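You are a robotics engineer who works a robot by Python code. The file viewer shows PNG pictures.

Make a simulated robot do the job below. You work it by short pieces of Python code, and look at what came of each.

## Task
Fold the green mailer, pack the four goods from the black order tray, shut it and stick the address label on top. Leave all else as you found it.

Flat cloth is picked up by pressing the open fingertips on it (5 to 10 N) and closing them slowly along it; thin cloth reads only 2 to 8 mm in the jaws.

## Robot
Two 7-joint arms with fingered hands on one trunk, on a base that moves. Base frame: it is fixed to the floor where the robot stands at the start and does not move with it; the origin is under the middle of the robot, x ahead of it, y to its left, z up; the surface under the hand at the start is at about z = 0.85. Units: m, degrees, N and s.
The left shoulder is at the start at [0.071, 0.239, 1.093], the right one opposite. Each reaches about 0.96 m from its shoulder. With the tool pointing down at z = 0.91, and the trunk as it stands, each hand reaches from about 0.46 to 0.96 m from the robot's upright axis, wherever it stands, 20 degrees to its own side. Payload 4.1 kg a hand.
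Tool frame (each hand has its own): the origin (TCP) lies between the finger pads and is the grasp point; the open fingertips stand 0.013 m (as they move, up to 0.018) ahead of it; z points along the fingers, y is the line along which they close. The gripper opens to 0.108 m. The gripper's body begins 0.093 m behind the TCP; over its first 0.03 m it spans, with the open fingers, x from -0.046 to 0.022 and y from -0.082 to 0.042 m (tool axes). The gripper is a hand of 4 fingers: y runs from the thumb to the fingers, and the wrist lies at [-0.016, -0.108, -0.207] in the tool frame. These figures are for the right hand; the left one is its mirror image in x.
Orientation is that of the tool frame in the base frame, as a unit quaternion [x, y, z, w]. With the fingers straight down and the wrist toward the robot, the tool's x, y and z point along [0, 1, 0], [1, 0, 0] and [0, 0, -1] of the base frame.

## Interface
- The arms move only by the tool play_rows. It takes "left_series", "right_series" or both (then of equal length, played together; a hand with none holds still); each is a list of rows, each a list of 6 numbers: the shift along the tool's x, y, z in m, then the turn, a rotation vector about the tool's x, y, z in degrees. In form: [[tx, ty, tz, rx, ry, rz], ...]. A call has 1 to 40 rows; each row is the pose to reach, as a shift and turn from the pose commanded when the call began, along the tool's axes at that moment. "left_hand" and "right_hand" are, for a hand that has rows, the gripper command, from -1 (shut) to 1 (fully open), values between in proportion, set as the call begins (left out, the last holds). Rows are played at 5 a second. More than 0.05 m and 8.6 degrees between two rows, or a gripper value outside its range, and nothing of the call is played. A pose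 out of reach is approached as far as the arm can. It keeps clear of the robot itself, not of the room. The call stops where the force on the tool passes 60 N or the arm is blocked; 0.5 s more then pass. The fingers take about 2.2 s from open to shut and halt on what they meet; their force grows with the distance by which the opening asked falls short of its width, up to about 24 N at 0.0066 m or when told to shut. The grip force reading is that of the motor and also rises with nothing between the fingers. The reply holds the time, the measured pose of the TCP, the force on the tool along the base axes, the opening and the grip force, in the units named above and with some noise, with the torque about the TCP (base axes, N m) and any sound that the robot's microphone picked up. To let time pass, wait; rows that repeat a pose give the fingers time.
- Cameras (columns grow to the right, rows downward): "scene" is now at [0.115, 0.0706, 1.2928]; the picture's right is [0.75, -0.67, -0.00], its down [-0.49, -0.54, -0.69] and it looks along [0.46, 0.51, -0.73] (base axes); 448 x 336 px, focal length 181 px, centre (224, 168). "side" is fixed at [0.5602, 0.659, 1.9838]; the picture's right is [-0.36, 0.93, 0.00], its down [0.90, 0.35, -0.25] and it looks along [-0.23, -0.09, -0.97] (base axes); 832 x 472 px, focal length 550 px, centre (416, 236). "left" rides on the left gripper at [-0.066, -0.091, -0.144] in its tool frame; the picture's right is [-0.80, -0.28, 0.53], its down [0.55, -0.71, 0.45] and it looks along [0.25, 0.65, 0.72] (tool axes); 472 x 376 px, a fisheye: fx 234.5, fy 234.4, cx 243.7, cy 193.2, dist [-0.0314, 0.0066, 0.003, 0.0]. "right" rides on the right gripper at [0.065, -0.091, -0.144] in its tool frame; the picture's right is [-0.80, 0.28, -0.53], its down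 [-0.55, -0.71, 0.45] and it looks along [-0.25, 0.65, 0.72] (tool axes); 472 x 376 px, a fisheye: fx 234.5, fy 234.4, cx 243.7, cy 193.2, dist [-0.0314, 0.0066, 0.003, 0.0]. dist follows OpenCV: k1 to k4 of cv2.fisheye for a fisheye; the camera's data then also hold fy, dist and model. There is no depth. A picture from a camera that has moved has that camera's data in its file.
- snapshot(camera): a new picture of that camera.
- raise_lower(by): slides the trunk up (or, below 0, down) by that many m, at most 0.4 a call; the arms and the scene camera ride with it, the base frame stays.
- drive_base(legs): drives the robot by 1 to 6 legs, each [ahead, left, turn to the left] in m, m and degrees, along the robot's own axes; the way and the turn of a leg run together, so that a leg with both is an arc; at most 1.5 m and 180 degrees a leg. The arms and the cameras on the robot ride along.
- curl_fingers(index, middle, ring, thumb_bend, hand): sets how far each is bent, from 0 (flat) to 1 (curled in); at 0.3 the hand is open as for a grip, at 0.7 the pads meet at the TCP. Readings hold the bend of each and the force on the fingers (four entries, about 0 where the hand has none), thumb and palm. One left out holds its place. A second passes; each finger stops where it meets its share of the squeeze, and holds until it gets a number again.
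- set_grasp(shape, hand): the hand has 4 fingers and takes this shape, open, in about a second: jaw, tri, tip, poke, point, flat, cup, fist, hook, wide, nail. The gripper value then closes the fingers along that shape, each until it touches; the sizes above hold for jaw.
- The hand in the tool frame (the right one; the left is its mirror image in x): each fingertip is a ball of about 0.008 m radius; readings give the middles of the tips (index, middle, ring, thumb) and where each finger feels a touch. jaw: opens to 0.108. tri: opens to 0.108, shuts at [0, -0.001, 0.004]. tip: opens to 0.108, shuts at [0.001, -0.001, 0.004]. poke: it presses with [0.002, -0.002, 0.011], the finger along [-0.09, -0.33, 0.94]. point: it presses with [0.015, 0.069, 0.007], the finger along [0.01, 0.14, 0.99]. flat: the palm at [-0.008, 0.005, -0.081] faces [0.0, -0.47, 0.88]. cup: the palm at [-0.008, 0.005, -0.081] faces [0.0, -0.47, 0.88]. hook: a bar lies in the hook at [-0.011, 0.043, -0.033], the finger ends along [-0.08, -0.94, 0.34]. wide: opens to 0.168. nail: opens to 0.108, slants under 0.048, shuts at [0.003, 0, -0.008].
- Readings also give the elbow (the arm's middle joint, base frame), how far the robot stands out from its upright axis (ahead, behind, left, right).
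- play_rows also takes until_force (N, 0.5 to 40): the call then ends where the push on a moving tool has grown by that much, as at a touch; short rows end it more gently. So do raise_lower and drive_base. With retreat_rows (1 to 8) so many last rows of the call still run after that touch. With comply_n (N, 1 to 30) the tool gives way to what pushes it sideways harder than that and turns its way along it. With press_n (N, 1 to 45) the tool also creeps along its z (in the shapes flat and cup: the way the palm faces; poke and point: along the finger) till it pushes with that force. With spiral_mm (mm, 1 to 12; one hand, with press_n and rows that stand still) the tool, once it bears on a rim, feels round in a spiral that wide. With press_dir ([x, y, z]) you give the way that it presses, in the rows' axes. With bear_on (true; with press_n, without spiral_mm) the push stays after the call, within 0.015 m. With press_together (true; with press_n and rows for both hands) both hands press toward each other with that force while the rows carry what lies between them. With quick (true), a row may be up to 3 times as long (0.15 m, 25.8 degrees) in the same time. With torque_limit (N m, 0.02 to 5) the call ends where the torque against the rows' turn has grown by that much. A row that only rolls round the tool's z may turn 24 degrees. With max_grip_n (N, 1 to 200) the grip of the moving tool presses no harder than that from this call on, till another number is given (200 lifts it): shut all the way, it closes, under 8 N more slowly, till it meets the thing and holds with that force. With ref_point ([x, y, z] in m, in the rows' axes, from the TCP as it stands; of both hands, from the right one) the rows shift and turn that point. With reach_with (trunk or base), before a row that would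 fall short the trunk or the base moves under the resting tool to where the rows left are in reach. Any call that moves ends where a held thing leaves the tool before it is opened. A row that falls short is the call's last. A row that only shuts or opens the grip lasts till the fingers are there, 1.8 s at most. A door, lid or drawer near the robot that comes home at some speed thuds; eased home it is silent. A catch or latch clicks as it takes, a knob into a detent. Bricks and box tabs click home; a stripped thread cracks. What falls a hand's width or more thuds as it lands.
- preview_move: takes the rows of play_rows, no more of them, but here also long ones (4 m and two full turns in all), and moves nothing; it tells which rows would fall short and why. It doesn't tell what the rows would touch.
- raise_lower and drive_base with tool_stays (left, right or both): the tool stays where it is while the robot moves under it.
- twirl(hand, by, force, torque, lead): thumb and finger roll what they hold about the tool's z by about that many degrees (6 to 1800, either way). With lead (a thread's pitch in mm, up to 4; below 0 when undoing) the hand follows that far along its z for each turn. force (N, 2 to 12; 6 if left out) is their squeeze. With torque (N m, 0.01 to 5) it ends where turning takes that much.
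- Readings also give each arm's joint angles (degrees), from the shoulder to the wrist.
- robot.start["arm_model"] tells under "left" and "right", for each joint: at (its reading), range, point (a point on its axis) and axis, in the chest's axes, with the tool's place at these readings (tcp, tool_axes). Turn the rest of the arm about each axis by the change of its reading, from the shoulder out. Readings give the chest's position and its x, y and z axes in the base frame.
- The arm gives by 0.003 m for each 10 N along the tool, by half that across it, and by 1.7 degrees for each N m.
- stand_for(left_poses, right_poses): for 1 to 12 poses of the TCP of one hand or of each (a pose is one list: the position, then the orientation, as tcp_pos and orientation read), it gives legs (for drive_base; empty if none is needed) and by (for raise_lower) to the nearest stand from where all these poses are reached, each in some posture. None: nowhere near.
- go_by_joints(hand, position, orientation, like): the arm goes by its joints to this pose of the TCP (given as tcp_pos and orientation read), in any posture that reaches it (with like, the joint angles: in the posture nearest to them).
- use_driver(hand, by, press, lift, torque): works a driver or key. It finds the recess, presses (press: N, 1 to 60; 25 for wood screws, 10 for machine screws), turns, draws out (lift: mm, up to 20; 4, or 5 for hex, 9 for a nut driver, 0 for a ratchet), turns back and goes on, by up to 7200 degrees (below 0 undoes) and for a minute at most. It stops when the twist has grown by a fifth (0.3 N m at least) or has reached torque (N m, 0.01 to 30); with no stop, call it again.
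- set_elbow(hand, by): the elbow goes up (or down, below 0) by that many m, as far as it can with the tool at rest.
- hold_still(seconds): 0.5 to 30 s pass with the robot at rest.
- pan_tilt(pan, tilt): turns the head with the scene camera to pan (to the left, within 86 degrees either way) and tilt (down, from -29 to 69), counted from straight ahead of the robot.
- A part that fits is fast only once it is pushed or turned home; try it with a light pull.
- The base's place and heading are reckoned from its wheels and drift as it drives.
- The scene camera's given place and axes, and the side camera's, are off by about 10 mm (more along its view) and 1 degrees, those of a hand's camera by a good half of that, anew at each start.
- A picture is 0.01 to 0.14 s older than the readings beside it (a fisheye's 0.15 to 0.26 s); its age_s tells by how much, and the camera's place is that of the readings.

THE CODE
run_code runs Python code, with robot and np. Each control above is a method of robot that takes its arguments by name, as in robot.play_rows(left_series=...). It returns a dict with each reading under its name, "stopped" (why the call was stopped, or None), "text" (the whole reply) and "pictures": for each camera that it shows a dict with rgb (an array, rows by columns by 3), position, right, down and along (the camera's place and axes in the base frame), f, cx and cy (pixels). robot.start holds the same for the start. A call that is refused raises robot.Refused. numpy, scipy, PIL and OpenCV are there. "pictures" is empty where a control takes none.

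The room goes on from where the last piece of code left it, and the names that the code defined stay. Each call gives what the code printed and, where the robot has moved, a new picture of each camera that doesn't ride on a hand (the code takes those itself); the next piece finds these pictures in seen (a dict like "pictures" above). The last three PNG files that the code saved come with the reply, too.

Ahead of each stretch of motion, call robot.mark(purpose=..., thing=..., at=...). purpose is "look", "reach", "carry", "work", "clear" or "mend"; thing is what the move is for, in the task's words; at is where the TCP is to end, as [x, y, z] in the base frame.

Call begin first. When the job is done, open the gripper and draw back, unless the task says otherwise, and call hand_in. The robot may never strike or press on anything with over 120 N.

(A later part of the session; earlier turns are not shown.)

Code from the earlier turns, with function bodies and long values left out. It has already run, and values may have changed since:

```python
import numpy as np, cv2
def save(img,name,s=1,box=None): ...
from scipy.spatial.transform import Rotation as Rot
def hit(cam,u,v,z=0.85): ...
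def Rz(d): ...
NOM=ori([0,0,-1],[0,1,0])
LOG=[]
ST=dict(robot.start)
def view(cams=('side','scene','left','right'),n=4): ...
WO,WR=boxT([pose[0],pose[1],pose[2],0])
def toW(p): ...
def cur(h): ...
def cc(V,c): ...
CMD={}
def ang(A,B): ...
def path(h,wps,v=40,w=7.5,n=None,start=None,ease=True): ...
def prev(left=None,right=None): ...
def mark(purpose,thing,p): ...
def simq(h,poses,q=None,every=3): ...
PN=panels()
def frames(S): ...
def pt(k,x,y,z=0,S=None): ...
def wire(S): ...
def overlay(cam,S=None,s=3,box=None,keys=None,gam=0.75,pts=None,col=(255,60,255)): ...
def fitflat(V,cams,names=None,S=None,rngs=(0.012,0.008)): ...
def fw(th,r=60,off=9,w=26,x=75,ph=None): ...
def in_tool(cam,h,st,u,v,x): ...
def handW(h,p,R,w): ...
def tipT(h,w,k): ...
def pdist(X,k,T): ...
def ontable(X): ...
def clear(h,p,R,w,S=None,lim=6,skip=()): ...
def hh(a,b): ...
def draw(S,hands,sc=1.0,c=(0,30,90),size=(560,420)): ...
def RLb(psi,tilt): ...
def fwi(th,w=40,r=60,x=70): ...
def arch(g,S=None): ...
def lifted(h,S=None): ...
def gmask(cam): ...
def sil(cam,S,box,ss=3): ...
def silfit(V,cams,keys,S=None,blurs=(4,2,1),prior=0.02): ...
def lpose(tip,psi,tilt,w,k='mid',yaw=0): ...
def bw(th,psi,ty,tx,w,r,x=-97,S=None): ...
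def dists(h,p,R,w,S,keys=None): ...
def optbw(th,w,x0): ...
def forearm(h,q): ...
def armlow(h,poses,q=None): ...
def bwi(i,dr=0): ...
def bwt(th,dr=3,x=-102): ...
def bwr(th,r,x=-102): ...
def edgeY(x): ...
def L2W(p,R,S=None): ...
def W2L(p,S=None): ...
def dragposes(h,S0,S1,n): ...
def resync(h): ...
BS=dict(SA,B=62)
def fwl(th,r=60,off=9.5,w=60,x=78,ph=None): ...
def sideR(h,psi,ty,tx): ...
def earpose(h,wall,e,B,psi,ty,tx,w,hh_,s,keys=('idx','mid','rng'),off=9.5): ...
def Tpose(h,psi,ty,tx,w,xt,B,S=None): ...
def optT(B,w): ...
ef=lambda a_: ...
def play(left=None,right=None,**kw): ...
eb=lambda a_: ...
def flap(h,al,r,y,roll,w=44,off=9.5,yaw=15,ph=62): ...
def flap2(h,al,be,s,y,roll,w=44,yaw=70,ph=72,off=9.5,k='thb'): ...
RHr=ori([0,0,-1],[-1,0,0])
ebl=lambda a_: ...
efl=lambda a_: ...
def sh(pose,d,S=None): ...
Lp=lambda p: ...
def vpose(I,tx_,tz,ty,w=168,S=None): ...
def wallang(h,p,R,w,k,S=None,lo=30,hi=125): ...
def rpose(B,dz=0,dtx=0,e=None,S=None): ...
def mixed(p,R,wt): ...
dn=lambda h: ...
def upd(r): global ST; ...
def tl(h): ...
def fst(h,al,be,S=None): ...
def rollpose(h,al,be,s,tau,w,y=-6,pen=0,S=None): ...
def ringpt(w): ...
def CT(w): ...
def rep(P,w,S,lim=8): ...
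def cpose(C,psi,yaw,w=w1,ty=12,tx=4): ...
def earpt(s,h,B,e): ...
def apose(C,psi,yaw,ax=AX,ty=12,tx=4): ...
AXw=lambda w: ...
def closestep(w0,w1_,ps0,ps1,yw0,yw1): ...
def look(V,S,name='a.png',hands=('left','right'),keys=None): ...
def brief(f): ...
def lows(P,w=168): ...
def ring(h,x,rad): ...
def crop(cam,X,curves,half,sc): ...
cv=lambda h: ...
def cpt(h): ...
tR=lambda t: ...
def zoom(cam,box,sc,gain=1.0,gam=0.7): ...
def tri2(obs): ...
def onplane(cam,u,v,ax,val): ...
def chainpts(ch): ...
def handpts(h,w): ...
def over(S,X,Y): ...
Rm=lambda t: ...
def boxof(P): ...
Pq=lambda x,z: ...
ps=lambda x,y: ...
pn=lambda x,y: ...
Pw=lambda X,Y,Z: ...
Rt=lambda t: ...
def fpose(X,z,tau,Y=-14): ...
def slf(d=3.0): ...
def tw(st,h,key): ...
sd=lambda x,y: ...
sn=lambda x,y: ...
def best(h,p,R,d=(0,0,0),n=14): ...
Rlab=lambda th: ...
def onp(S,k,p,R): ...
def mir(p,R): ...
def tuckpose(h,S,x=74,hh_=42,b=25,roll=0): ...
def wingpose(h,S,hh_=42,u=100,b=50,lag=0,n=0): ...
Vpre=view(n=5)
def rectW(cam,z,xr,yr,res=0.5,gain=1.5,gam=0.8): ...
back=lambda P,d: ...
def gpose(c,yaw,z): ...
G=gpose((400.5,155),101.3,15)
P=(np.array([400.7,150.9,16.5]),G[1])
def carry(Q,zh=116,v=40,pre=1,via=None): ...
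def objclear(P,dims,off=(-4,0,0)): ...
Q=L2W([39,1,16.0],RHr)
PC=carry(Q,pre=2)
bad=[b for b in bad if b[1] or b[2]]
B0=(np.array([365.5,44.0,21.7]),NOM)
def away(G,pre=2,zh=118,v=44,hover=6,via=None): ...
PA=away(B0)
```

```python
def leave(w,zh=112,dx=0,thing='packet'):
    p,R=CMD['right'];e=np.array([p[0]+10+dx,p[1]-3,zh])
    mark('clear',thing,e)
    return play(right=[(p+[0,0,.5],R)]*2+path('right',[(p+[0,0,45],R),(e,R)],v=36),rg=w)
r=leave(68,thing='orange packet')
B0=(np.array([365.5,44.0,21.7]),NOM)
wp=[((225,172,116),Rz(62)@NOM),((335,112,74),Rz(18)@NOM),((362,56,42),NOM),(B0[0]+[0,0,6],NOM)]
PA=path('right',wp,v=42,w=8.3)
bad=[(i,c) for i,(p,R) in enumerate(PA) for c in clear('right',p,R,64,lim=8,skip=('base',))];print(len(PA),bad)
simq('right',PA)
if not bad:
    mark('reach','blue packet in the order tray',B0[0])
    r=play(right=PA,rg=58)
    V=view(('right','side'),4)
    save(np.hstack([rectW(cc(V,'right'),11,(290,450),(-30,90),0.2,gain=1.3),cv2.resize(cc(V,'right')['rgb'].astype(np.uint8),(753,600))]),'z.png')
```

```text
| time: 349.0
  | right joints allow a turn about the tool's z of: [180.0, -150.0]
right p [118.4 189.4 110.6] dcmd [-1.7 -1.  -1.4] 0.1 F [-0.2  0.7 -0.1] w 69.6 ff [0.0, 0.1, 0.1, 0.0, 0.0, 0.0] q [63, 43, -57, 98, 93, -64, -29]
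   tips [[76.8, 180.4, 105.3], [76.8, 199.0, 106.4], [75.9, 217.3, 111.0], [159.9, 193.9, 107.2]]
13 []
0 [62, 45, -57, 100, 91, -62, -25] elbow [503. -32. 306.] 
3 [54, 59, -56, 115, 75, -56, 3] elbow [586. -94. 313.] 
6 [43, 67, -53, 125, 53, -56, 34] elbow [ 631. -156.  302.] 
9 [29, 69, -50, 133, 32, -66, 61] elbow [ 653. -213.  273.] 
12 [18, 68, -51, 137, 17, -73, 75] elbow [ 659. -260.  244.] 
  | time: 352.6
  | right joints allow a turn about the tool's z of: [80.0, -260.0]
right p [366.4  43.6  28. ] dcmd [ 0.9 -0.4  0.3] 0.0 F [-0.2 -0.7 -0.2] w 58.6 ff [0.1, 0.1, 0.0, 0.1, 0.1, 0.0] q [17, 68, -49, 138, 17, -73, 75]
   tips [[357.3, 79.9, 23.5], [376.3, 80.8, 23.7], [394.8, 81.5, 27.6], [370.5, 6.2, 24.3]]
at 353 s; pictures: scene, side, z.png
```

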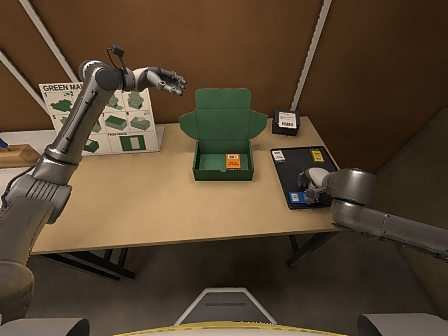

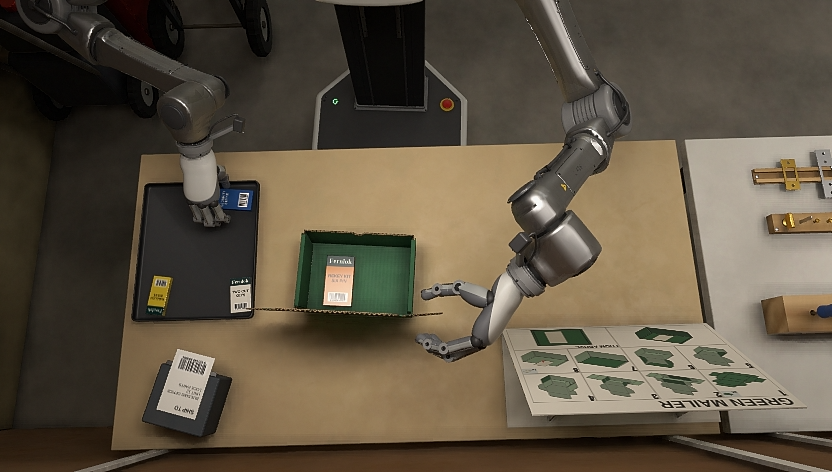

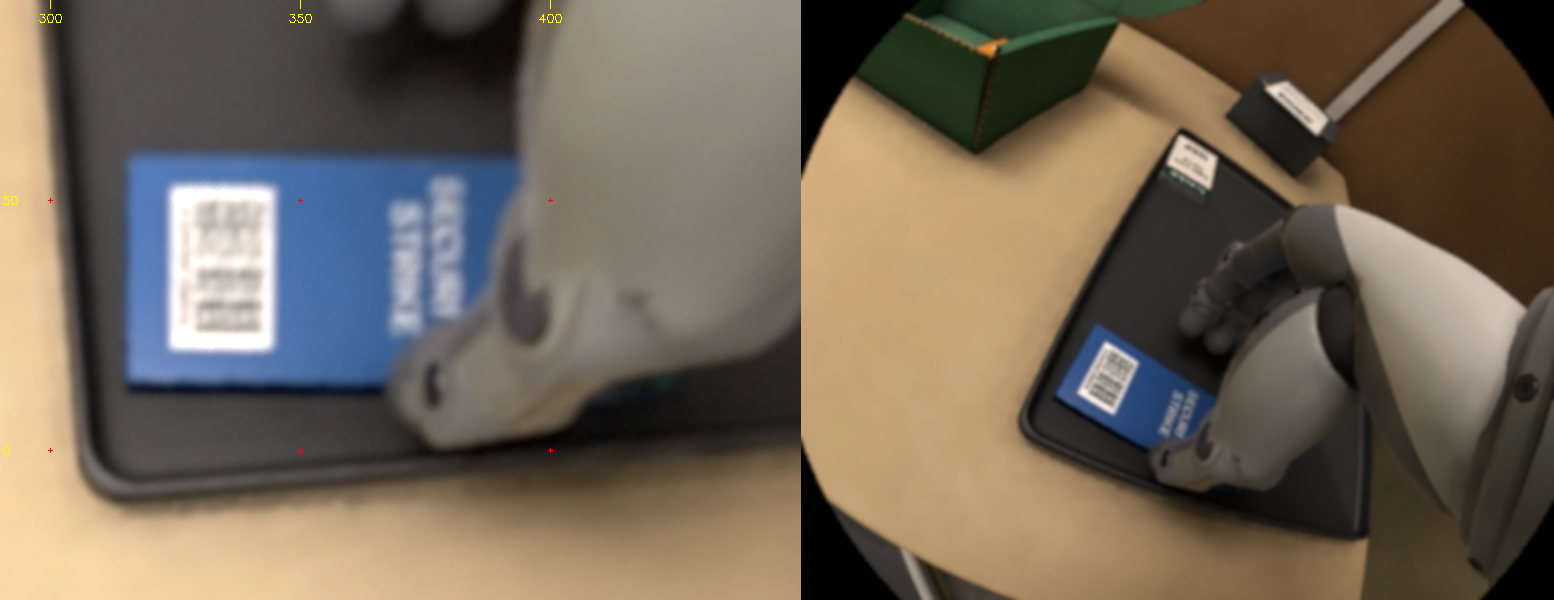

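```python
b=np.array([365.5,48.0,21.7])
mark('work','blue packet (slide it off the tray rim to grasp it)',b+[0,13,0])
r=play(right=[(b+[0,0,3],NOM),(b+[0,0,0],NOM),(b+[0,0,-3],NOM),(b+[0,0,-6],NOM)],until_force=2.5)
print(tw(ST,'right','touch') if 'right_touch' in r else None)
p=cur('right')[0]
if ST['right_finger forces'][4]>0.8 and p[2]>18:
    z=p[2]-0.7
    r=play(right=[((b[0],b[1]+d,z),NOM) for d in(3,8,13)])
    V=view(('right',),3)
    save(rectW(cc(V,'right'),11,(290,450),(-30,90),0.2,gain=1.3),'z.png')
```

```text
STOPPED: stopped in row 4 (right hand): the force on the tool changed by as much as was asked; the commanded pose now lies on the row's line, as far along as the tool got
  | time: 354.0
  | right_touch: [-, -, -, [-0.004, -0.0372, 0.0108]]
  | right joints allow a turn about the tool's z of: [50.0, -260.0]
  | stopped in row 4 (right hand): the force on the tool changed by as much as was asked; the commanded pose now lies on the row's line, as far along as the tool got
right p [364.9  47.8  22.7] dcmd [0. 0. 0.] 0.0 F [-0.4 -0.3  1.1] w 58.6 ff [0.0, 0.0, 0.0, 0.1, 1.1, 0.0] q [17, 67, -50, 137, 17, -73, 74]
   tips [[355.9, 84.2, 18.1], [374.9, 85.0, 18.3], [393.4, 85.7, 22.2], [369.0, 10.4, 19.1]]
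[None, None, None, [368.9, 10.6, 12.0]]
  | time: 354.8
  | right_touch: [-, -, -, [-0.0051, -0.0391, 0.0097]]
  | right joints allow a turn about the tool's z of: [50.0, -260.0]
right p [364.7  61.   22.3] dcmd [-0.8  0.   0.3] 0.2 F [ 0.8 -0.1  2.8] w 59.3 ff [0.0, 0.1, 0.1, 0.0, 2.9, 0.1] q [18, 66, -49, 135, 18, -73, 73]
   tips [[355.6, 97.4, 17.7], [374.6, 98.2, 17.9], [393.1, 98.9, 21.8], [369.4, 21.8, 19.5]]
at 355 s; pictures: scene, side, z.png
```

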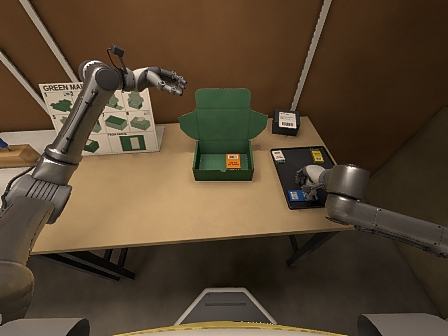

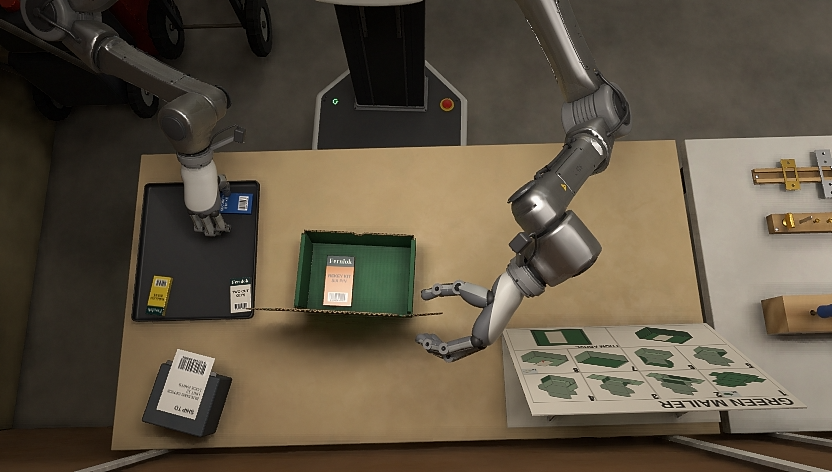

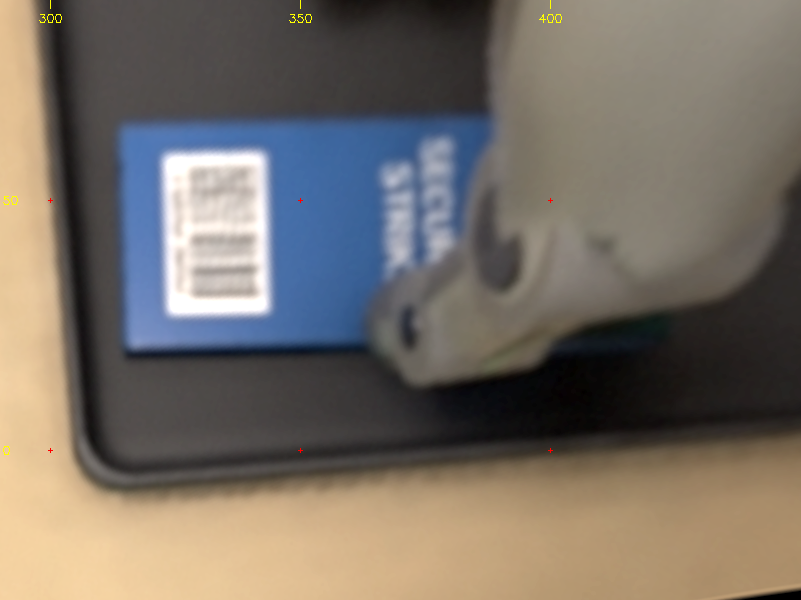

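```python
r=play(right=[((365.5,65,21.8),NOM),((365.5,68,21.8),NOM),((365.5,66,25),NOM),((365.5,56,25),NOM),((365.5,48.5,22.5),NOM)])
V=view(('right','side'),3)
save(rectW(cc(V,'right'),11,(290,450),(-30,90),0.2,gain=1.3),'z.png')
def shiftimg(a,b,box):
    g=lambda v:np.asarray(v['side']['rgb'],np.float32).mean(2)[box[1]:box[3],box[0]:box[2]]
    w=np.eye(2,3,dtype=np.float32);cv2.findTransformECC(g(a),g(b),w,cv2.MOTION_TRANSLATION,(3,100,1e-6),None,3);return (w[:,2]*2.1).round(2)
print('tray shift mm',shiftimg(Vpre,V,(125,265,185,330)))
```

```text
| time: 356.3
  | right joints allow a turn about the tool's z of: [50.0, -260.0]
right p [366.6  48.6  22.4] dcmd [ 1.1  0.1 -0.1] 0.0 F [-0.2 -0.3  0.8] w 58.1 ff [0.0, 0.1, 0.1, 0.2, 0.1, 0.0] q [17, 67, -49, 136, 17, -73, 74]
   tips [[357.6, 85.0, 17.9], [376.6, 85.8, 18.1], [395.1, 86.5, 22.0], [370.9, 11.5, 19.5]]
tray shift mm [-0.02 -0.03]
at 356 s; pictures: scene, side, z.png
```

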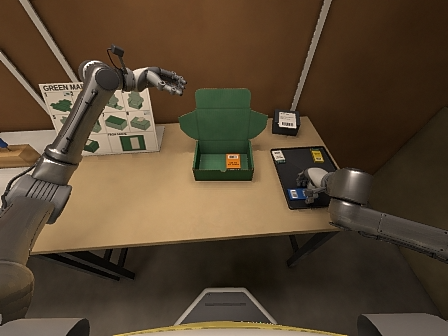

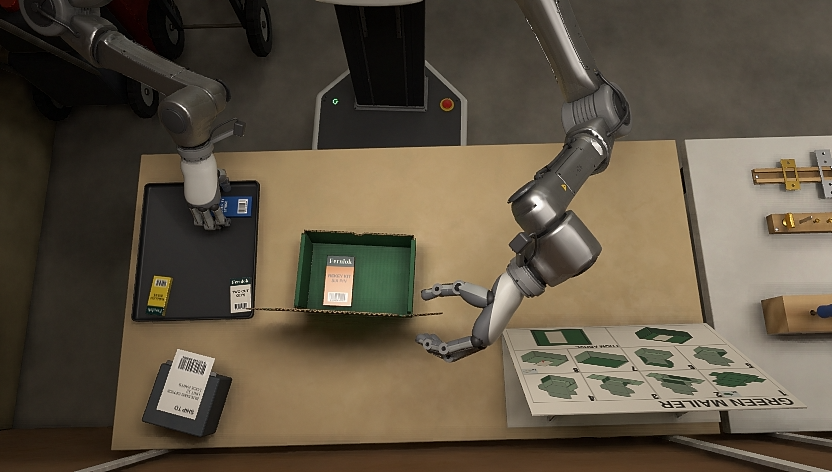

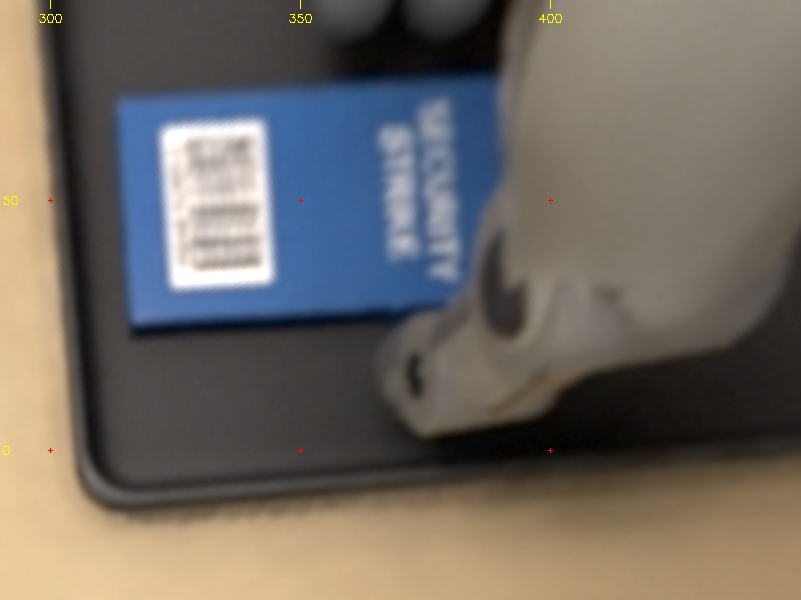

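```python
G=gpose((369.5,50.2),3.0,15)
mark('reach','blue packet in the order tray',G[0])
r=play(right=[(G[0]+[0,0,z],G[1]) for z in(4,0,-3)],until_force=2.5)
p=cur('right')[0]
if p[2]<16.5:
    r=play(right=[(np.array([G[0][0],G[0][1],p[2]+0.6]),G[1])]*5,rg=0,max_grip_n=12)
    print(tw(ST,'right','touch'))
```

```text
STOPPED: stopped in row 3 (right hand): the force on the tool changed by as much as was asked; the commanded pose now lies on the row's line, as far along as the tool got
  | time: 357.6
  | right_touch: [-, [-0.0143, 0.0362, 0.0132], -, -]
  | right joints allow a turn about the tool's z of: [50.0, -260.0]
  | stopped in row 3 (right hand): the force on the tool changed by as much as was asked; the commanded pose now lies on the row's line, as far along as the tool got
right p [365.8  49.8  15.7] dcmd [0. 0. 0.] 0.0 F [-0.2 -0.8  0.2] w 58.1 ff [0.0, 0.5, 0.0, 0.0, 0.1, 0.1] q [16, 67, -49, 135, 17, -70, 72]
   tips [[355.3, 85.8, 11.2], [374.3, 87.4, 11.4], [392.7, 88.9, 15.3], [371.5, 12.9, 12.8]]
  | time: 359.0
  | right_touch: [[0.0097, 0.0221, 0.0045], [-0.0098, 0.0219, 0.0048], [-0.028, 0.0212, 0.0034], [-0.0029, -0.0228, 0.0038]]
  | right joints allow a turn about the tool's z of: [50.0, -260.0]
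right p [366.2  49.7  15.8] dcmd [ 0.7 -0.3 -0.5] 0.4 F [ 0.7 -0.5 -0.7] w 40.5 ff [6.1, 3.4, 2.0, 0.1, 11.7, 0.0] q [16, 68, -49, 135, 17, -69, 71]
   tips [[356.3, 75.7, 11.7], [374.6, 78.6, 11.7], [393.0, 78.6, 15.9], [370.0, 21.3, 12.7]]
[[355.3, 71.2, 11.3], [374.7, 72.1, 11.0], [392.9, 72.5, 12.4], [370.5, 27.1, 12.0]]
at 359 s; pictures: scene, side
```

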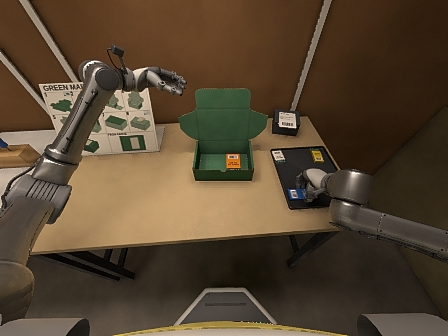

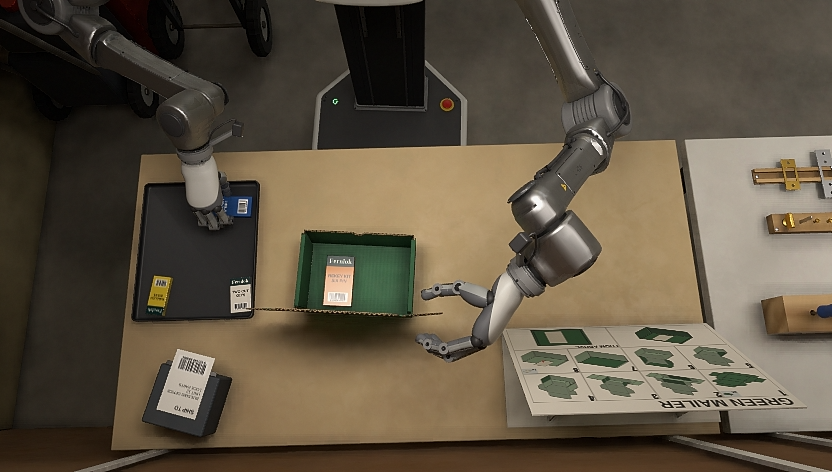

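```python
V=view(('side',),4);cs=cc(V,'side')
im=np.asarray(cs['rgb'],float);sub=im[245:315,312:365];m=(sub[...,0]>sub[...,1]+15)
ys,xs=np.nonzero(m);Xs=np.array([W2L(toW(hit(cs,312+x+.5,245+y+.5,WO[2]+0.018)),BS) for x,y in zip(xs,ys)])
print('orange local x',np.percentile(Xs[:,0],[1,99]).round(1),'y',np.percentile(Xs[:,1],[1,99]).round(1))
Q=L2W([-30.5,1,16.0],RHr)
p,R=CMD['right']
wp=[(p+[0,2,12],R),((352,85,62),Rz(12)@NOM),((262,165,112),Rz(55)@NOM),((150,188,118),RHr),((Q[0][0]+14,Q[0][1]-1,112),Q[1]),((Q[0][0],Q[0][1],80),Q[1]),(Q[0]+[0,0,5],Q[1])]
PC=path('right',wp,v=40,w=8)
bad=[(i,clear('right',p,R,45,lim=8,skip=('base',)),objclear((p,R),(110,46,9))) for i,(p,R) in enumerate(PC) if p[2]>30]
bad=[b for b in bad if b[1] or b[2]];print(len(PC),bad)
if not bad:
    mark('carry','blue packet into the mailer',Q[0])
    r=play(right=PC)
    if not r['stopped']:
        r=play(right=[sh(Q,[0,0,z]) for z in(2,-1,-4)],until_force=2.5)
```

```text
orange local x [10.9 69.1] y [-26.6  69.1]
18 []
  | time: 363.8
  | right_touch: [[0.0092, 0.0221, 0.0039], [-0.0097, 0.0221, 0.0052], [-0.0263, 0.0214, 0.0059], [-0.0024, -0.0233, 0.004]]
  | right joints allow a turn about the tool's z of: [140.0, -70.0]
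right p [ 39.6 192.8  20.9] dcmd [ 0.8  0.4 -0.1] 0.1 F [ 0.4 -1.  -1.4] w 39.5 ff [6.3, 4.2, 1.0, 0.0, 11.2, 0.0] q [62, 31, -65, 88, 85, -56, -29]
   tips [[13.1, 184.3, 16.9], [11.2, 202.8, 16.8], [14.0, 219.9, 21.6], [68.2, 195.0, 17.8]]
STOPPED: stopped in row 3 (right hand): the force on the tool changed by as much as was asked; the commanded pose now lies on the row's line, as far along as the tool got
  | time: 365.2
  | right_touch: [[0.0085, 0.0227, 0.0043], [-0.0094, 0.0227, 0.0038], [-0.0275, 0.0227, 0.0042], [-0.0025, -0.0225, 0.0042]]
  | right joints allow a turn about the tool's z of: [140.0, -70.0]
  | stopped in row 3 (right hand): the force on the tool changed by as much as was asked; the commanded pose now lies on the row's line, as far along as the tool got
right p [ 37.3 192.1  14.8] dcmd [0. 0. 0.] 0.0 F [0.4 0.2 1.4] w 39.5 ff [5.7, 4.1, 3.9, 0.0, 11.8, 0.0] q [62, 30, -65, 88, 85, -55, -29]
   tips [[10.8, 183.7, 10.8], [10.4, 201.9, 9.7], [12.1, 219.3, 15.2], [65.9, 194.3, 11.7]]
at 365 s; pictures: scene, side
```

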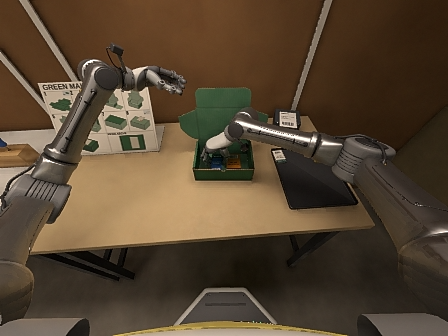

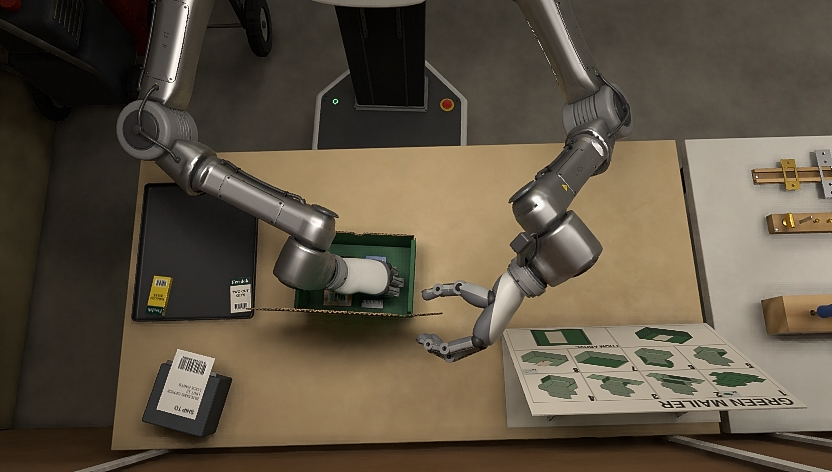

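```python
r=leave(55,thing='blue packet',dx=6)
Rw=Rz(98.7)@NOM;rh=-Rw[:,1];cw=np.array([312,237.5,0])+4*Rw[:,0]
W0=cw+19.25*rh+[0,0,22.5]
wp=[((200,190,118),Rz(93)@NOM),((305,212,84),Rw),(W0+[-2,-2,24],Rw),(W0+[0,0,6],Rw)]
PA=path('right',wp,v=42,w=8.3)
bad=[(i,c) for i,(p,R) in enumerate(PA) for c in clear('right',p,R,58,lim=10,skip=('base',))];print(len(PA),bad)
if not bad:
    mark('reach','white packet in the order tray',W0)
    r=play(right=PA,rg=58)
    V=view(('right','side'),4)
    save(np.hstack([rectW(cc(V,'right'),11,(260,400),(170,300),0.2,gain=1.1),cv2.resize(cc(V,'right')['rgb'].astype(np.uint8),(816,650))]),'z.png')
    save(zoom(cc(V,'side'),(285,220,430,330),7,1.4,0.8),'z2.png')
```

```text
| time: 368.0
  | right joints allow a turn about the tool's z of: [180.0, -120.0]
right p [ 53.5 189.3 110.1] dcmd [ 0.1  0.2 -1.9] 0.1 F [-0.4 -0.3 -0.8] w 53.1 ff [0.1, 0.1, 0.1, 0.0, 0.1, 0.1] q [67, 36, -60, 96, 89, -62, -23]
   tips [[18.2, 180.5, 107.0], [18.7, 199.6, 106.8], [17.2, 216.3, 110.4], [89.2, 192.0, 106.7]]
10 []
  | time: 371.0
  | right joints allow a turn about the tool's z of: [220.0, -110.0]
right p [331.4 236.7  30.4] dcmd [-0.3  0.3  1.9] 0.4 F [ 0.8 -0.2  0. ] w 57.2 ff [0.0, 0.0, 0.0, 0.0, 0.0, 0.1] q [56, 50, -52, 74, 107, -76, -71]
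   tips [[296.1, 222.2, 26.5], [292.8, 241.1, 26.4], [290.6, 257.3, 29.8], [367.0, 246.4, 28.3]]
at 371 s; pictures: scene, side, z.png, z2.png
```

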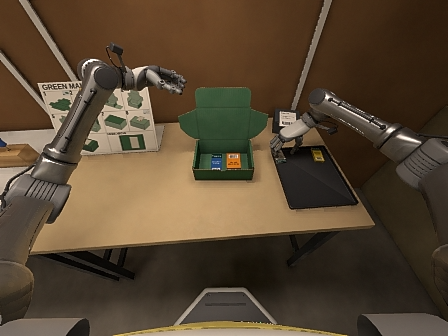

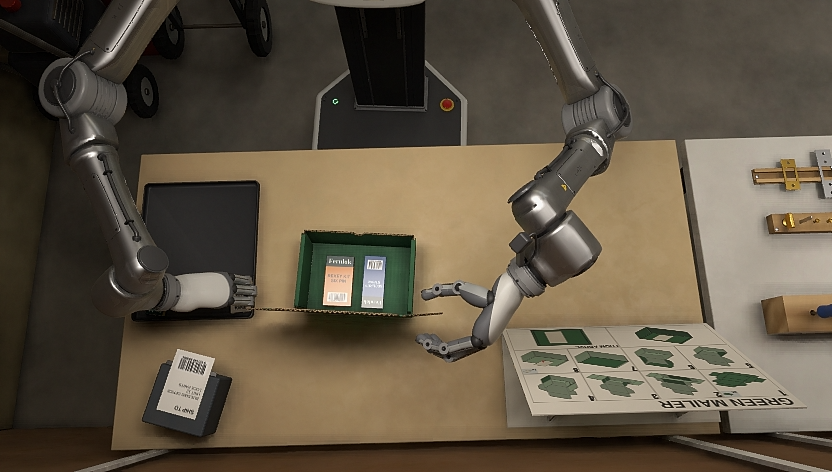

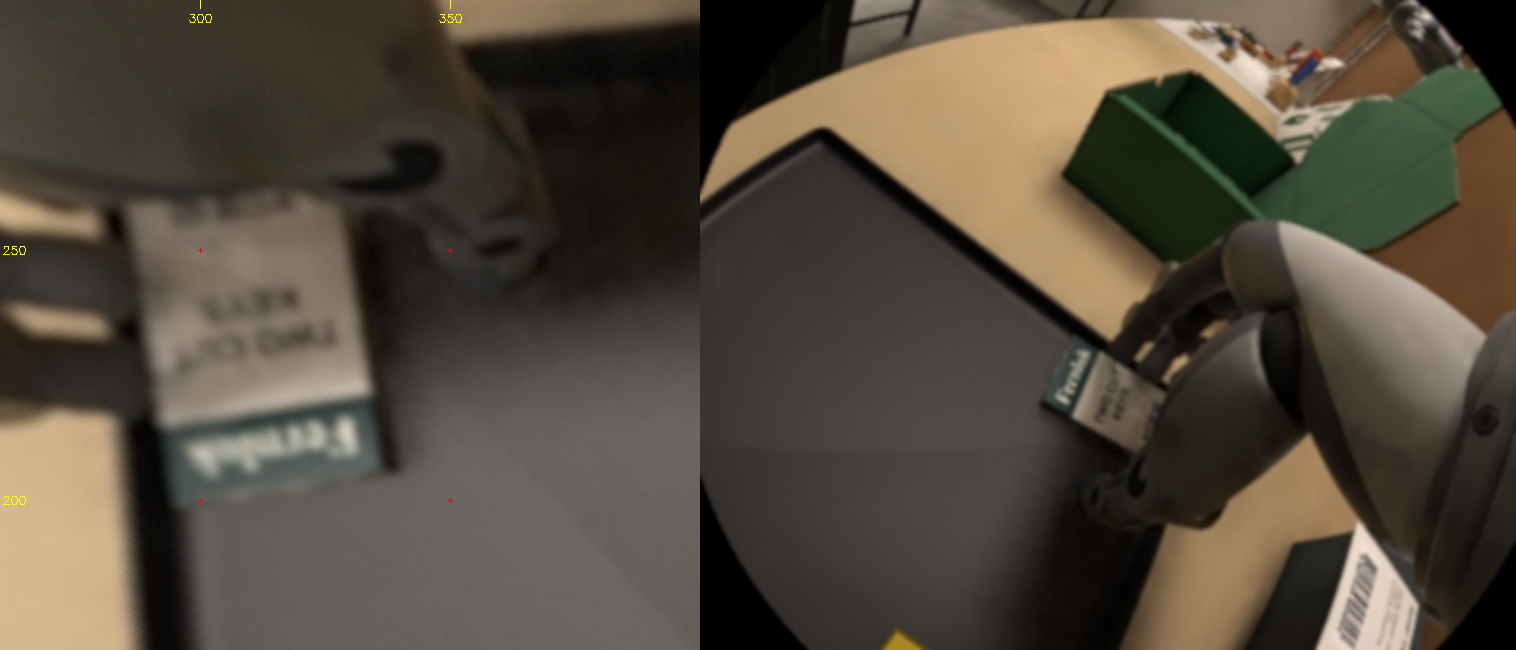

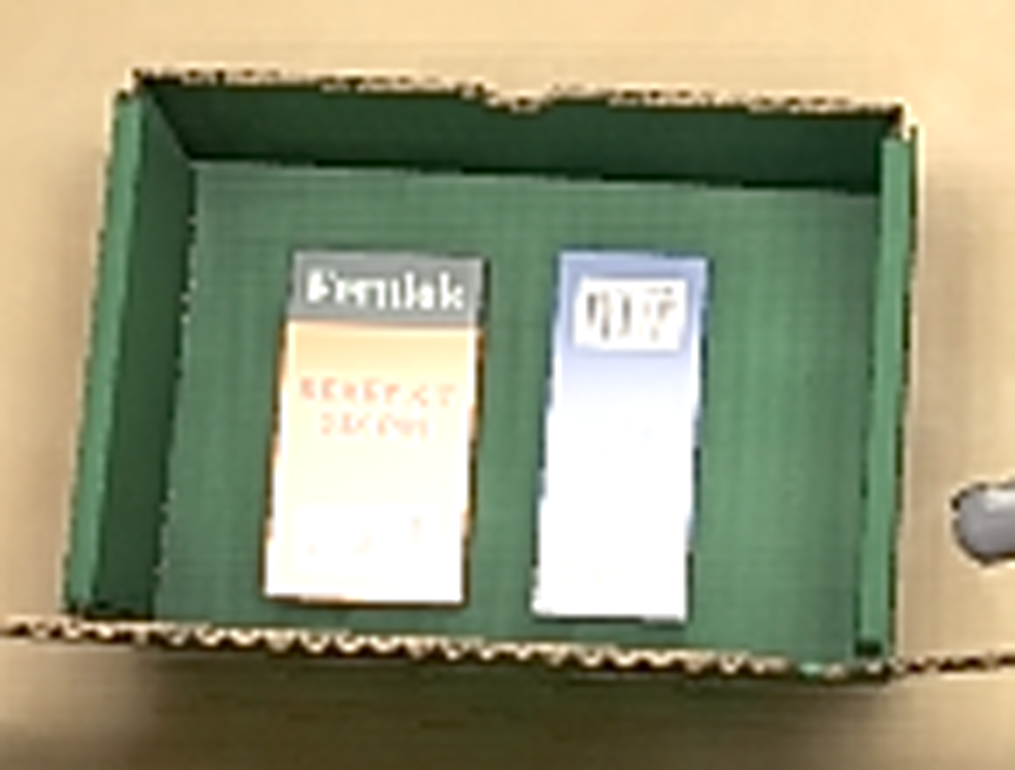

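```python
b=W0+2*rh
mark('work','white packet (slide it off the tray rim to grasp it)',b+24*rh)
r=play(right=[(b+[0,0,z],Rw) for z in(3,0,-3,-6)],until_force=2.5)
p=cur('right')[0]
if p[2]>19:
    b[2]=p[2]-0.5;dd=np.array([1,0.03,0])
    r=play(right=[(b+dd*d+[0,0,z],Rw) for d,z in((4,0),(12,0),(20,0),(25,0),(25,3),(15,4),(4,1))])
    V=view(('right','side'),4)
    save(rectW(cc(V,'right'),11,(260,400),(170,300),0.2,gain=1.3),'z.png');print('tray shift',shiftimg(Vpre,V,(135,172,265,215)))
```

```text
STOPPED: stopped in row 4 (right hand): the force on the tool changed by as much as was asked; the commanded pose now lies on the row's line, as far along as the tool got
  | time: 372.4
  | right_touch: [-, [-0.0132, 0.0357, 0.0131], -, -]
  | right joints allow a turn about the tool's z of: [220.0, -110.0]
  | stopped in row 4 (right hand): the force on the tool changed by as much as was asked; the commanded pose now lies on the row's line, as far along as the tool got
right p [330.9 235.6  23.3] dcmd [0. 0. 0.] 0.0 F [ 0.3 -0.2  1.2] w 57.7 ff [0.0, 0.5, 0.0, 0.0, 0.2, 0.1] q [56, 49, -52, 72, 108, -76, -73]
   tips [[295.6, 221.1, 19.9], [292.3, 239.9, 19.7], [290.1, 256.2, 23.2], [366.5, 245.3, 20.7]]
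  | time: 374.1
  | right joints allow a turn about the tool's z of: [220.0, -110.0]
right p [339.5 238.9  23. ] dcmd [ 1.9  2.  -0.8] 0.3 F [ 0.5  0.9 -0.1] w 57.9 ff [0.0, 0.0, 0.0, 0.0, 0.0, 0.0] q [56, 50, -52, 72, 107, -76, -73]
   tips [[304.2, 224.5, 19.1], [302.4, 242.3, 19.0], [298.8, 259.5, 22.6], [375.2, 248.6, 20.9]]
Traceback (most recent call last):
  File "code211", line 9, in <module>
    save(rectW(cc(V,'right'),11,(260,400),(170,300),0.2,gain=1.3),'z.png');print('tray shift',shiftimg(Vpre,V,(135,172,265,215)))
                                                                                              ~~~~~~~~^^^^^^^^^^^^^^^^^^^^^^^^^^
  File "code207", line 6, in shiftimg
    w=np.eye(2,3,dtype=np.float32);cv2.findTransformECC(g(a),g(b),w,cv2.MOTION_TRANSLATION,(3,100,1e-6),None,3);return (w[:,2]*2.1).round(2)
                                   ~~~~~~~~~~~~~~~~~~~~^^^^^^^^^^^^^^^^^^^^^^^^^^^^^^^^^^^^^^^^^^^^^^^^^^^^^^^^
cv2.error: OpenCV(4.12.0) /io/opencv/modules/video/src/ecc.cpp:589: error: (-7:Iterations do not converge) The algorithm stopped before its convergence. The correlation is going to be minimized. Images may be uncorrelated or non-overlapped in function 'findTransformECC'
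at 374 s; pictures: scene, side, z.png
```

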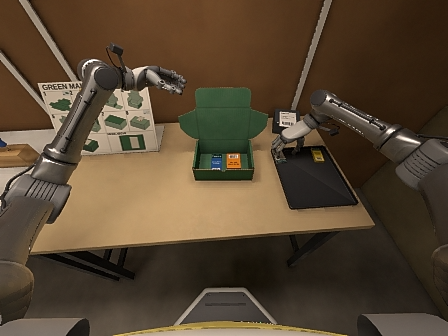

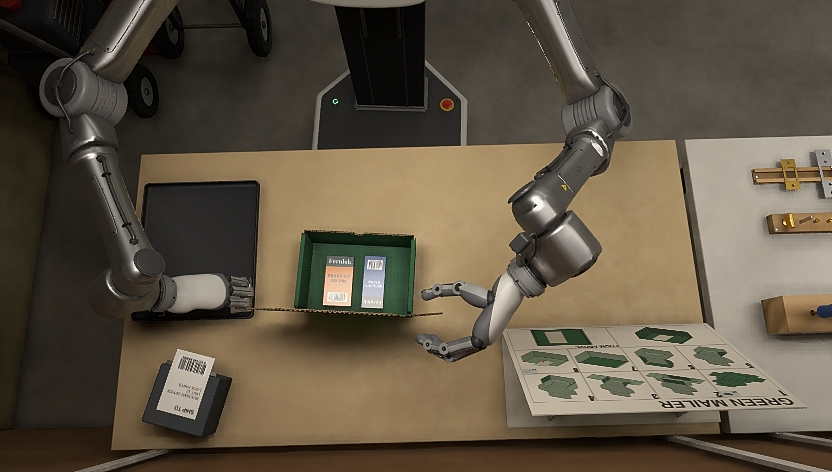

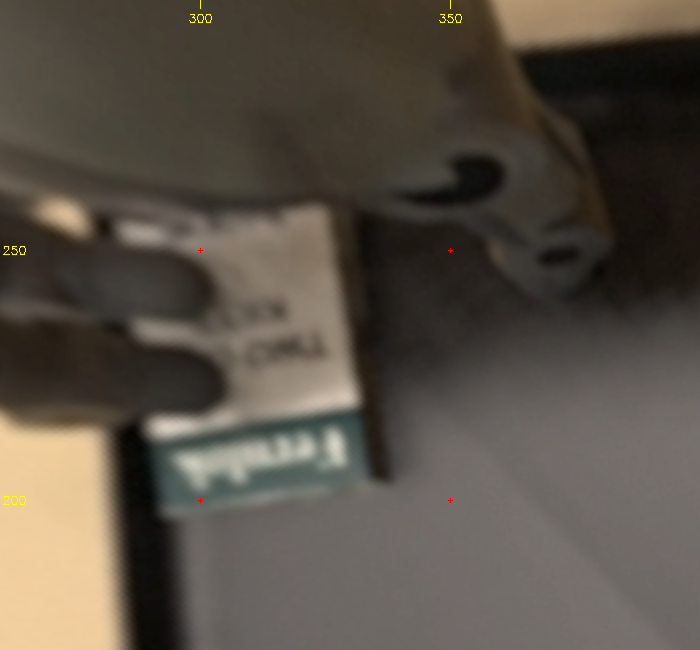

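```python
b=cur('right')[0];dd=np.array([1,0.0,0])
mark('mend','white packet (slide it off the tray rim to grasp it)',b+25*dd)
r=play(right=[(b+dd*d+[0,0,z],Rw) for d,z in((0,-1.5),(0,-2.2),(0,-2.2),(4,-2.2),(11,-2.2),(18,-2.2),(24,-2.2),(26,-2.2))],press_n=3)
V=view(('right','side'),4)
save(rectW(cc(V,'right'),11,(260,400),(170,300),0.2,gain=1.3),'z.png')
```

```text
| time: 376.0
  | right_touch: [-, [-0.0129, 0.0354, 0.012], -, -]
  | right joints allow a turn about the tool's z of: [220.0, -100.0]
right p [365.3 239.8  22.4] dcmd [-0.2  0.1  0.8] 0.0 F [-1.4  0.9  2.6] w 57.7 ff [0.0, 2.5, 0.0, 0.0, 0.0, 0.0] q [56, 50, -50, 69, 109, -78, -77]
   tips [[331.3, 225.6, 17.9], [327.4, 244.3, 19.0], [324.5, 260.4, 22.4], [400.9, 249.5, 19.8]]
at 376 s; pictures: scene, side, z.png
```

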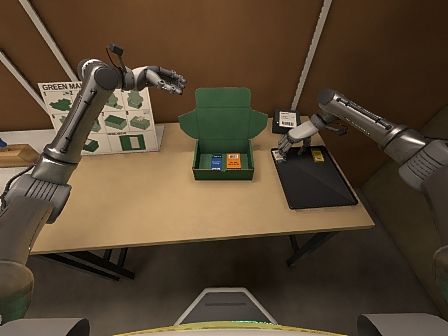

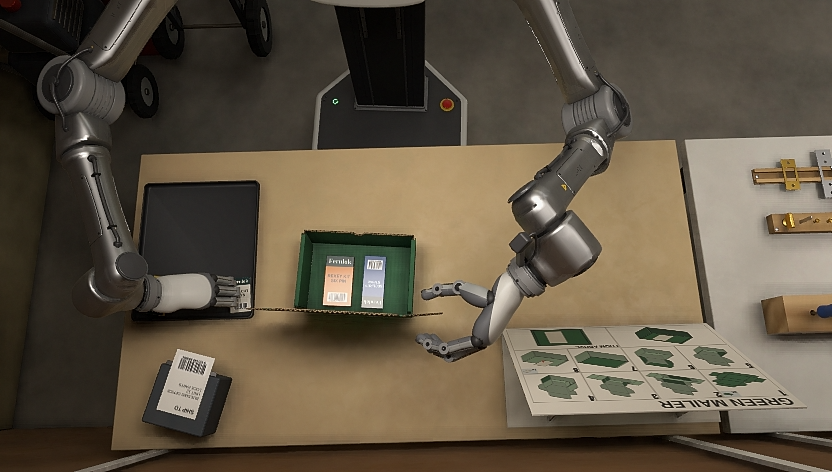

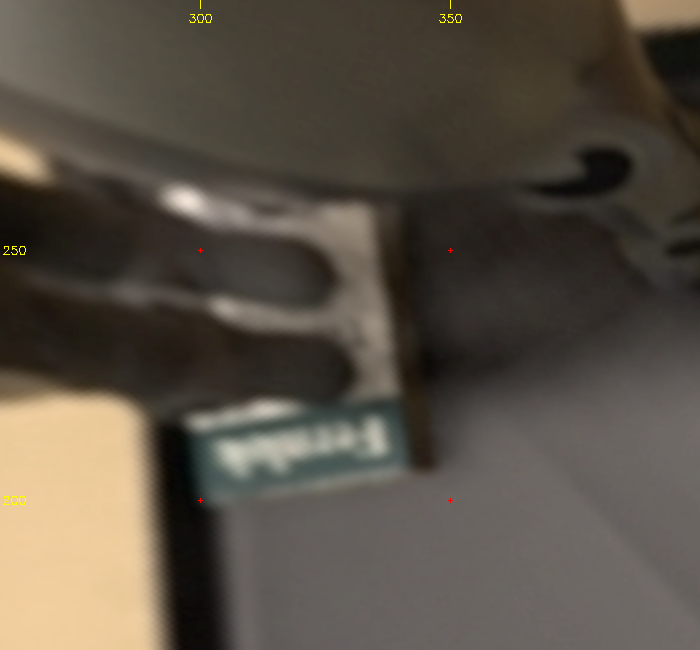

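```python
V=view(('right','side'),4)
a=zoom(cc(Vpre,'side'),(200,255,275,330),11,1.5,0.8);b=zoom(cc(V,'side'),(200,255,275,330),11,1.5,0.8)
save(np.hstack([a,b]),'z.png')
print('tray shift',shiftimg(Vpre,V,(240,172,268,186)),shiftimg(Vpre,V,(245,300,262,326)))
save(rectW(cc(V,'right'),11,(260,400),(170,300),0.2,gain=1.3),'z2.png')
print(robot.snapshot(camera='right')['text'])
print(LOG[-1]['text'])
```

```text
tray shift [1.74 0.89] [-0.54 -0.22]
taken
time: 376.0
left_tcp_pos: [0.4798, 0.6411, 1.1479]
left_orientation: [0.47, 0.701, -0.349, 0.408]
left_force: [0.0, -0.6, 0.9]
left_moment: [-0.03, 0.0, 0.0]
left_grip_width: 0.0503
left_finger_force: 0.1
left_shape: jaw
left_bend: [0.51, 0.52, 0.52, 0.53]
left_finger forces: [0.0, 0.0, 0.1, 0.1, 0.0, 0.0]
left_fingertips: [[-0.0093, 0.033, 0.0035], [0.0103, 0.0327, 0.0035], [0.0274, 0.0333, -0.0004], [0.0025, -0.0326, 0.0026]]
left_joint angles: [45.3, 40.3, -15.5, 99.0, 74.8, -60.8, 65.2]
left_elbow: [0.0166, 0.7997, 1.0692]
right_tcp_pos: [0.5661, 0.2071, 0.8748]
right_orientation: [-0.23, 0.973, 0.004, -0.002]
right_force: [0.4, 1.6, 2.6]
right_moment: [0.13, -0.01, 0.01]
right_grip_width: 0.0577
right_finger_force: 0.1
right_shape: jaw
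right_bend: [0.49, 0.49, 0.48, 0.49]
right_finger forces: [0.0, 2.5, 0.0, 0.0, 0.0, 0.0]
right_fingertips: [[0.0089, 0.0357, 0.0048], [-0.0101, 0.0368, 0.0037], [-0.0265, 0.0372, 0.0003], [-0.0042, -0.0367, 0.0023]]
right_touch: [-, [-0.0129, 0.0354, 0.012], -, -]
right_joint angles: [55.6, 50.2, -50.3, 68.9, 108.6, -78.4, -77.0]
right_elbow: [0.332, -0.0539, 1.1383]
right joints allow a turn about the tool's z of: [220.0, -100.0]
trunk travel left (down, up): [-0.747, 0.193]
robot x, y, heading: [-0.1776, 0.2652, 19.4]
stands out: [0.817, 0.289, 0.525, 0.545]
chest position: [-0.1729, 0.2662, 1.2404]
chest axes: [[0.9444, 0.3286, -0.0045], [-0.3286, 0.9445, 0.0002], [0.0043, 0.0013, 1.0]]
head pan, tilt: [0.0, 50.0]
at 376 s; pictures: z.png, z2.png
```

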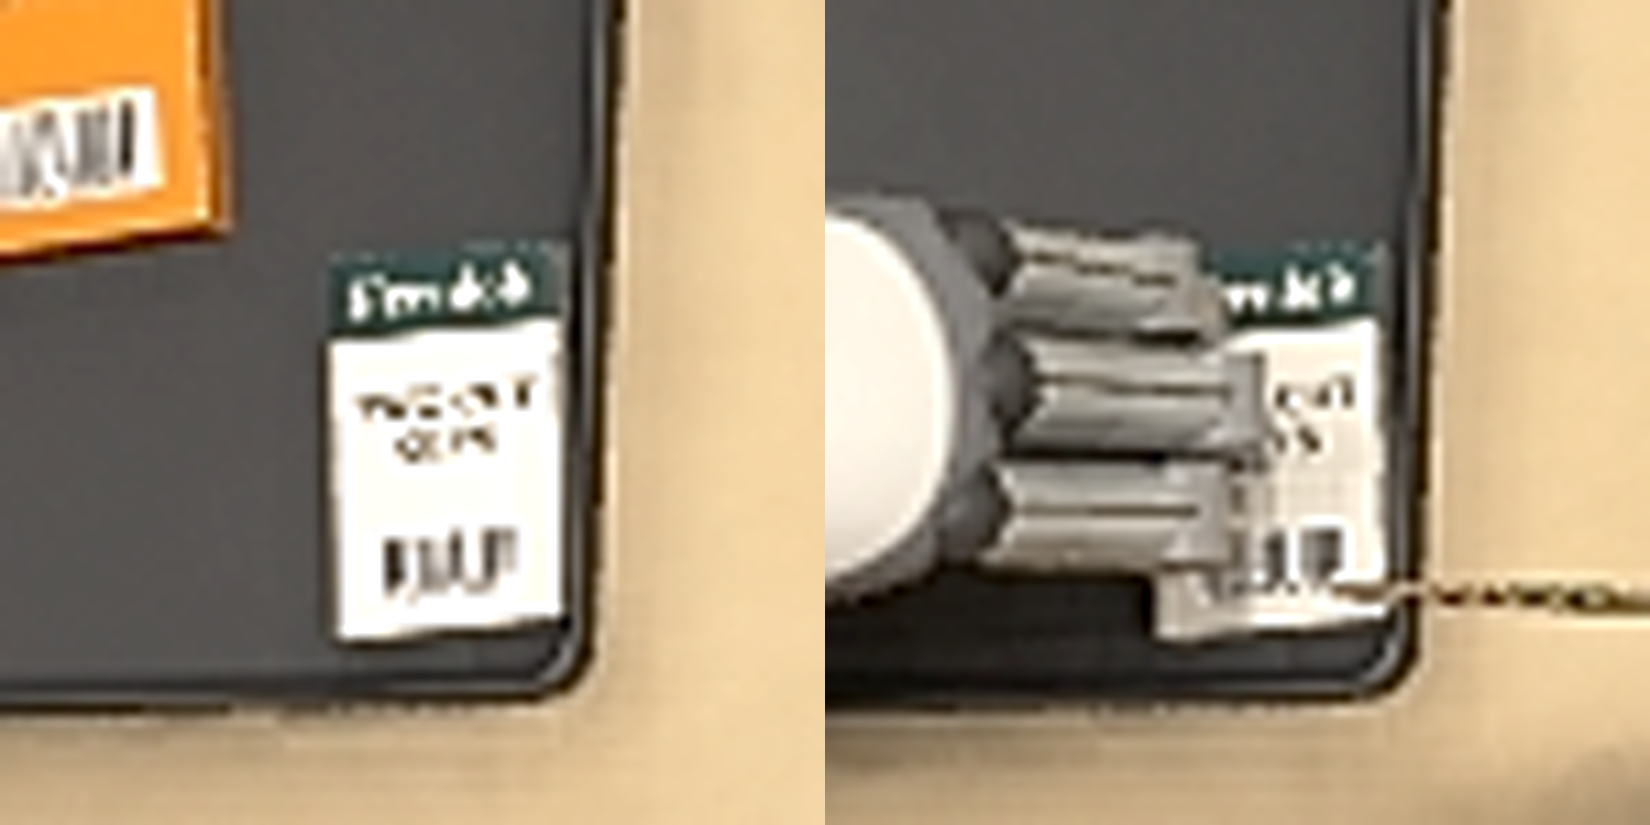

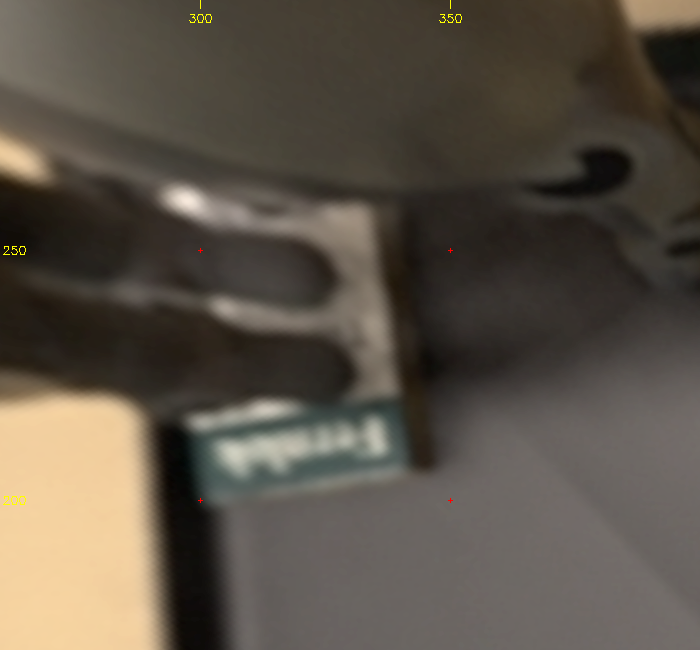

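```python
p,R=cur('right')
tT=tipT('right',58,'thb')
th=np.array([311,233,18.8])
D0=th-Rw@tT;print(D0)
PA=path('right',[(p+[-4,0,6],Rw),(D0+[15,0,9],Rw),(D0+[0,0,3],Rw)],v=32)
bad=[(i,c) for i,(p_,R_) in enumerate(PA) for c in clear('right',p_,R_,58,lim=14,skip=('base',)) if 'table' not in c];print(len(PA),bad)
if all(int(c.split()[-1])>=8 for i,c in bad):
    mark('mend','white packet (slide it off the tray rim with the thumb)',D0+[26,0,0])
    r=play(right=PA)
    dd=np.array([1,-0.12,0])
    r=play(right=[(D0+dd*d+[0,0,z],Rw) for d,z in((0,0.5),(0,-1),(0,-1),(4,-1),(11,-1),(18,-1),(24,-1),(27,-1),(27,-1))],press_n=3.5)
    V=view(('right','side'),4)
    save(np.hstack([rectW(cc(V,'right'),11,(260,400),(170,300),0.2,gain=1.3),rectW(cc(V,'side'),11,(260,400),(170,300),0.2,gain=1.3)]),'z.png')
```

```text
[274.93497095 224.07542023  21.4       ]
5 []
  | time: 377.4
  | right joints allow a turn about the tool's z of: [160.0, -120.0]
right p [275.  221.9  23.5] dcmd [ 0.  -2.2 -0.9] 0.3 F [0.2 0.3 0.3] w 57.5 ff [0.0, 0.0, 0.0, 0.1, 0.1, 0.0] q [55, 47, -52, 81, 103, -72, -64]
   tips [[239.0, 207.1, 18.7], [237.6, 225.1, 19.1], [234.2, 242.5, 23.2], [310.6, 231.6, 21.3]]
  | time: 379.4
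  | right_touch: [-, -, -, [0.0003, -0.0422, 0.0118]]
  | right joints allow a turn about the tool's z of: [160.0, -120.0]
right p [301.2 222.7  22.5] dcmd [-0.2 -0.   1.2] 0.0 F [-1.2 -0.2  4.1] w 58.0 ff [0.0, 0.1, 0.0, 0.0, 3.2, 0.0] q [54, 49, -51, 79, 104, -74, -67]
   tips [[265.3, 207.6, 17.8], [263.7, 225.5, 18.2], [260.2, 242.9, 22.2], [336.7, 232.6, 20.2]]
at 380 s; pictures: scene, side, z.png
```

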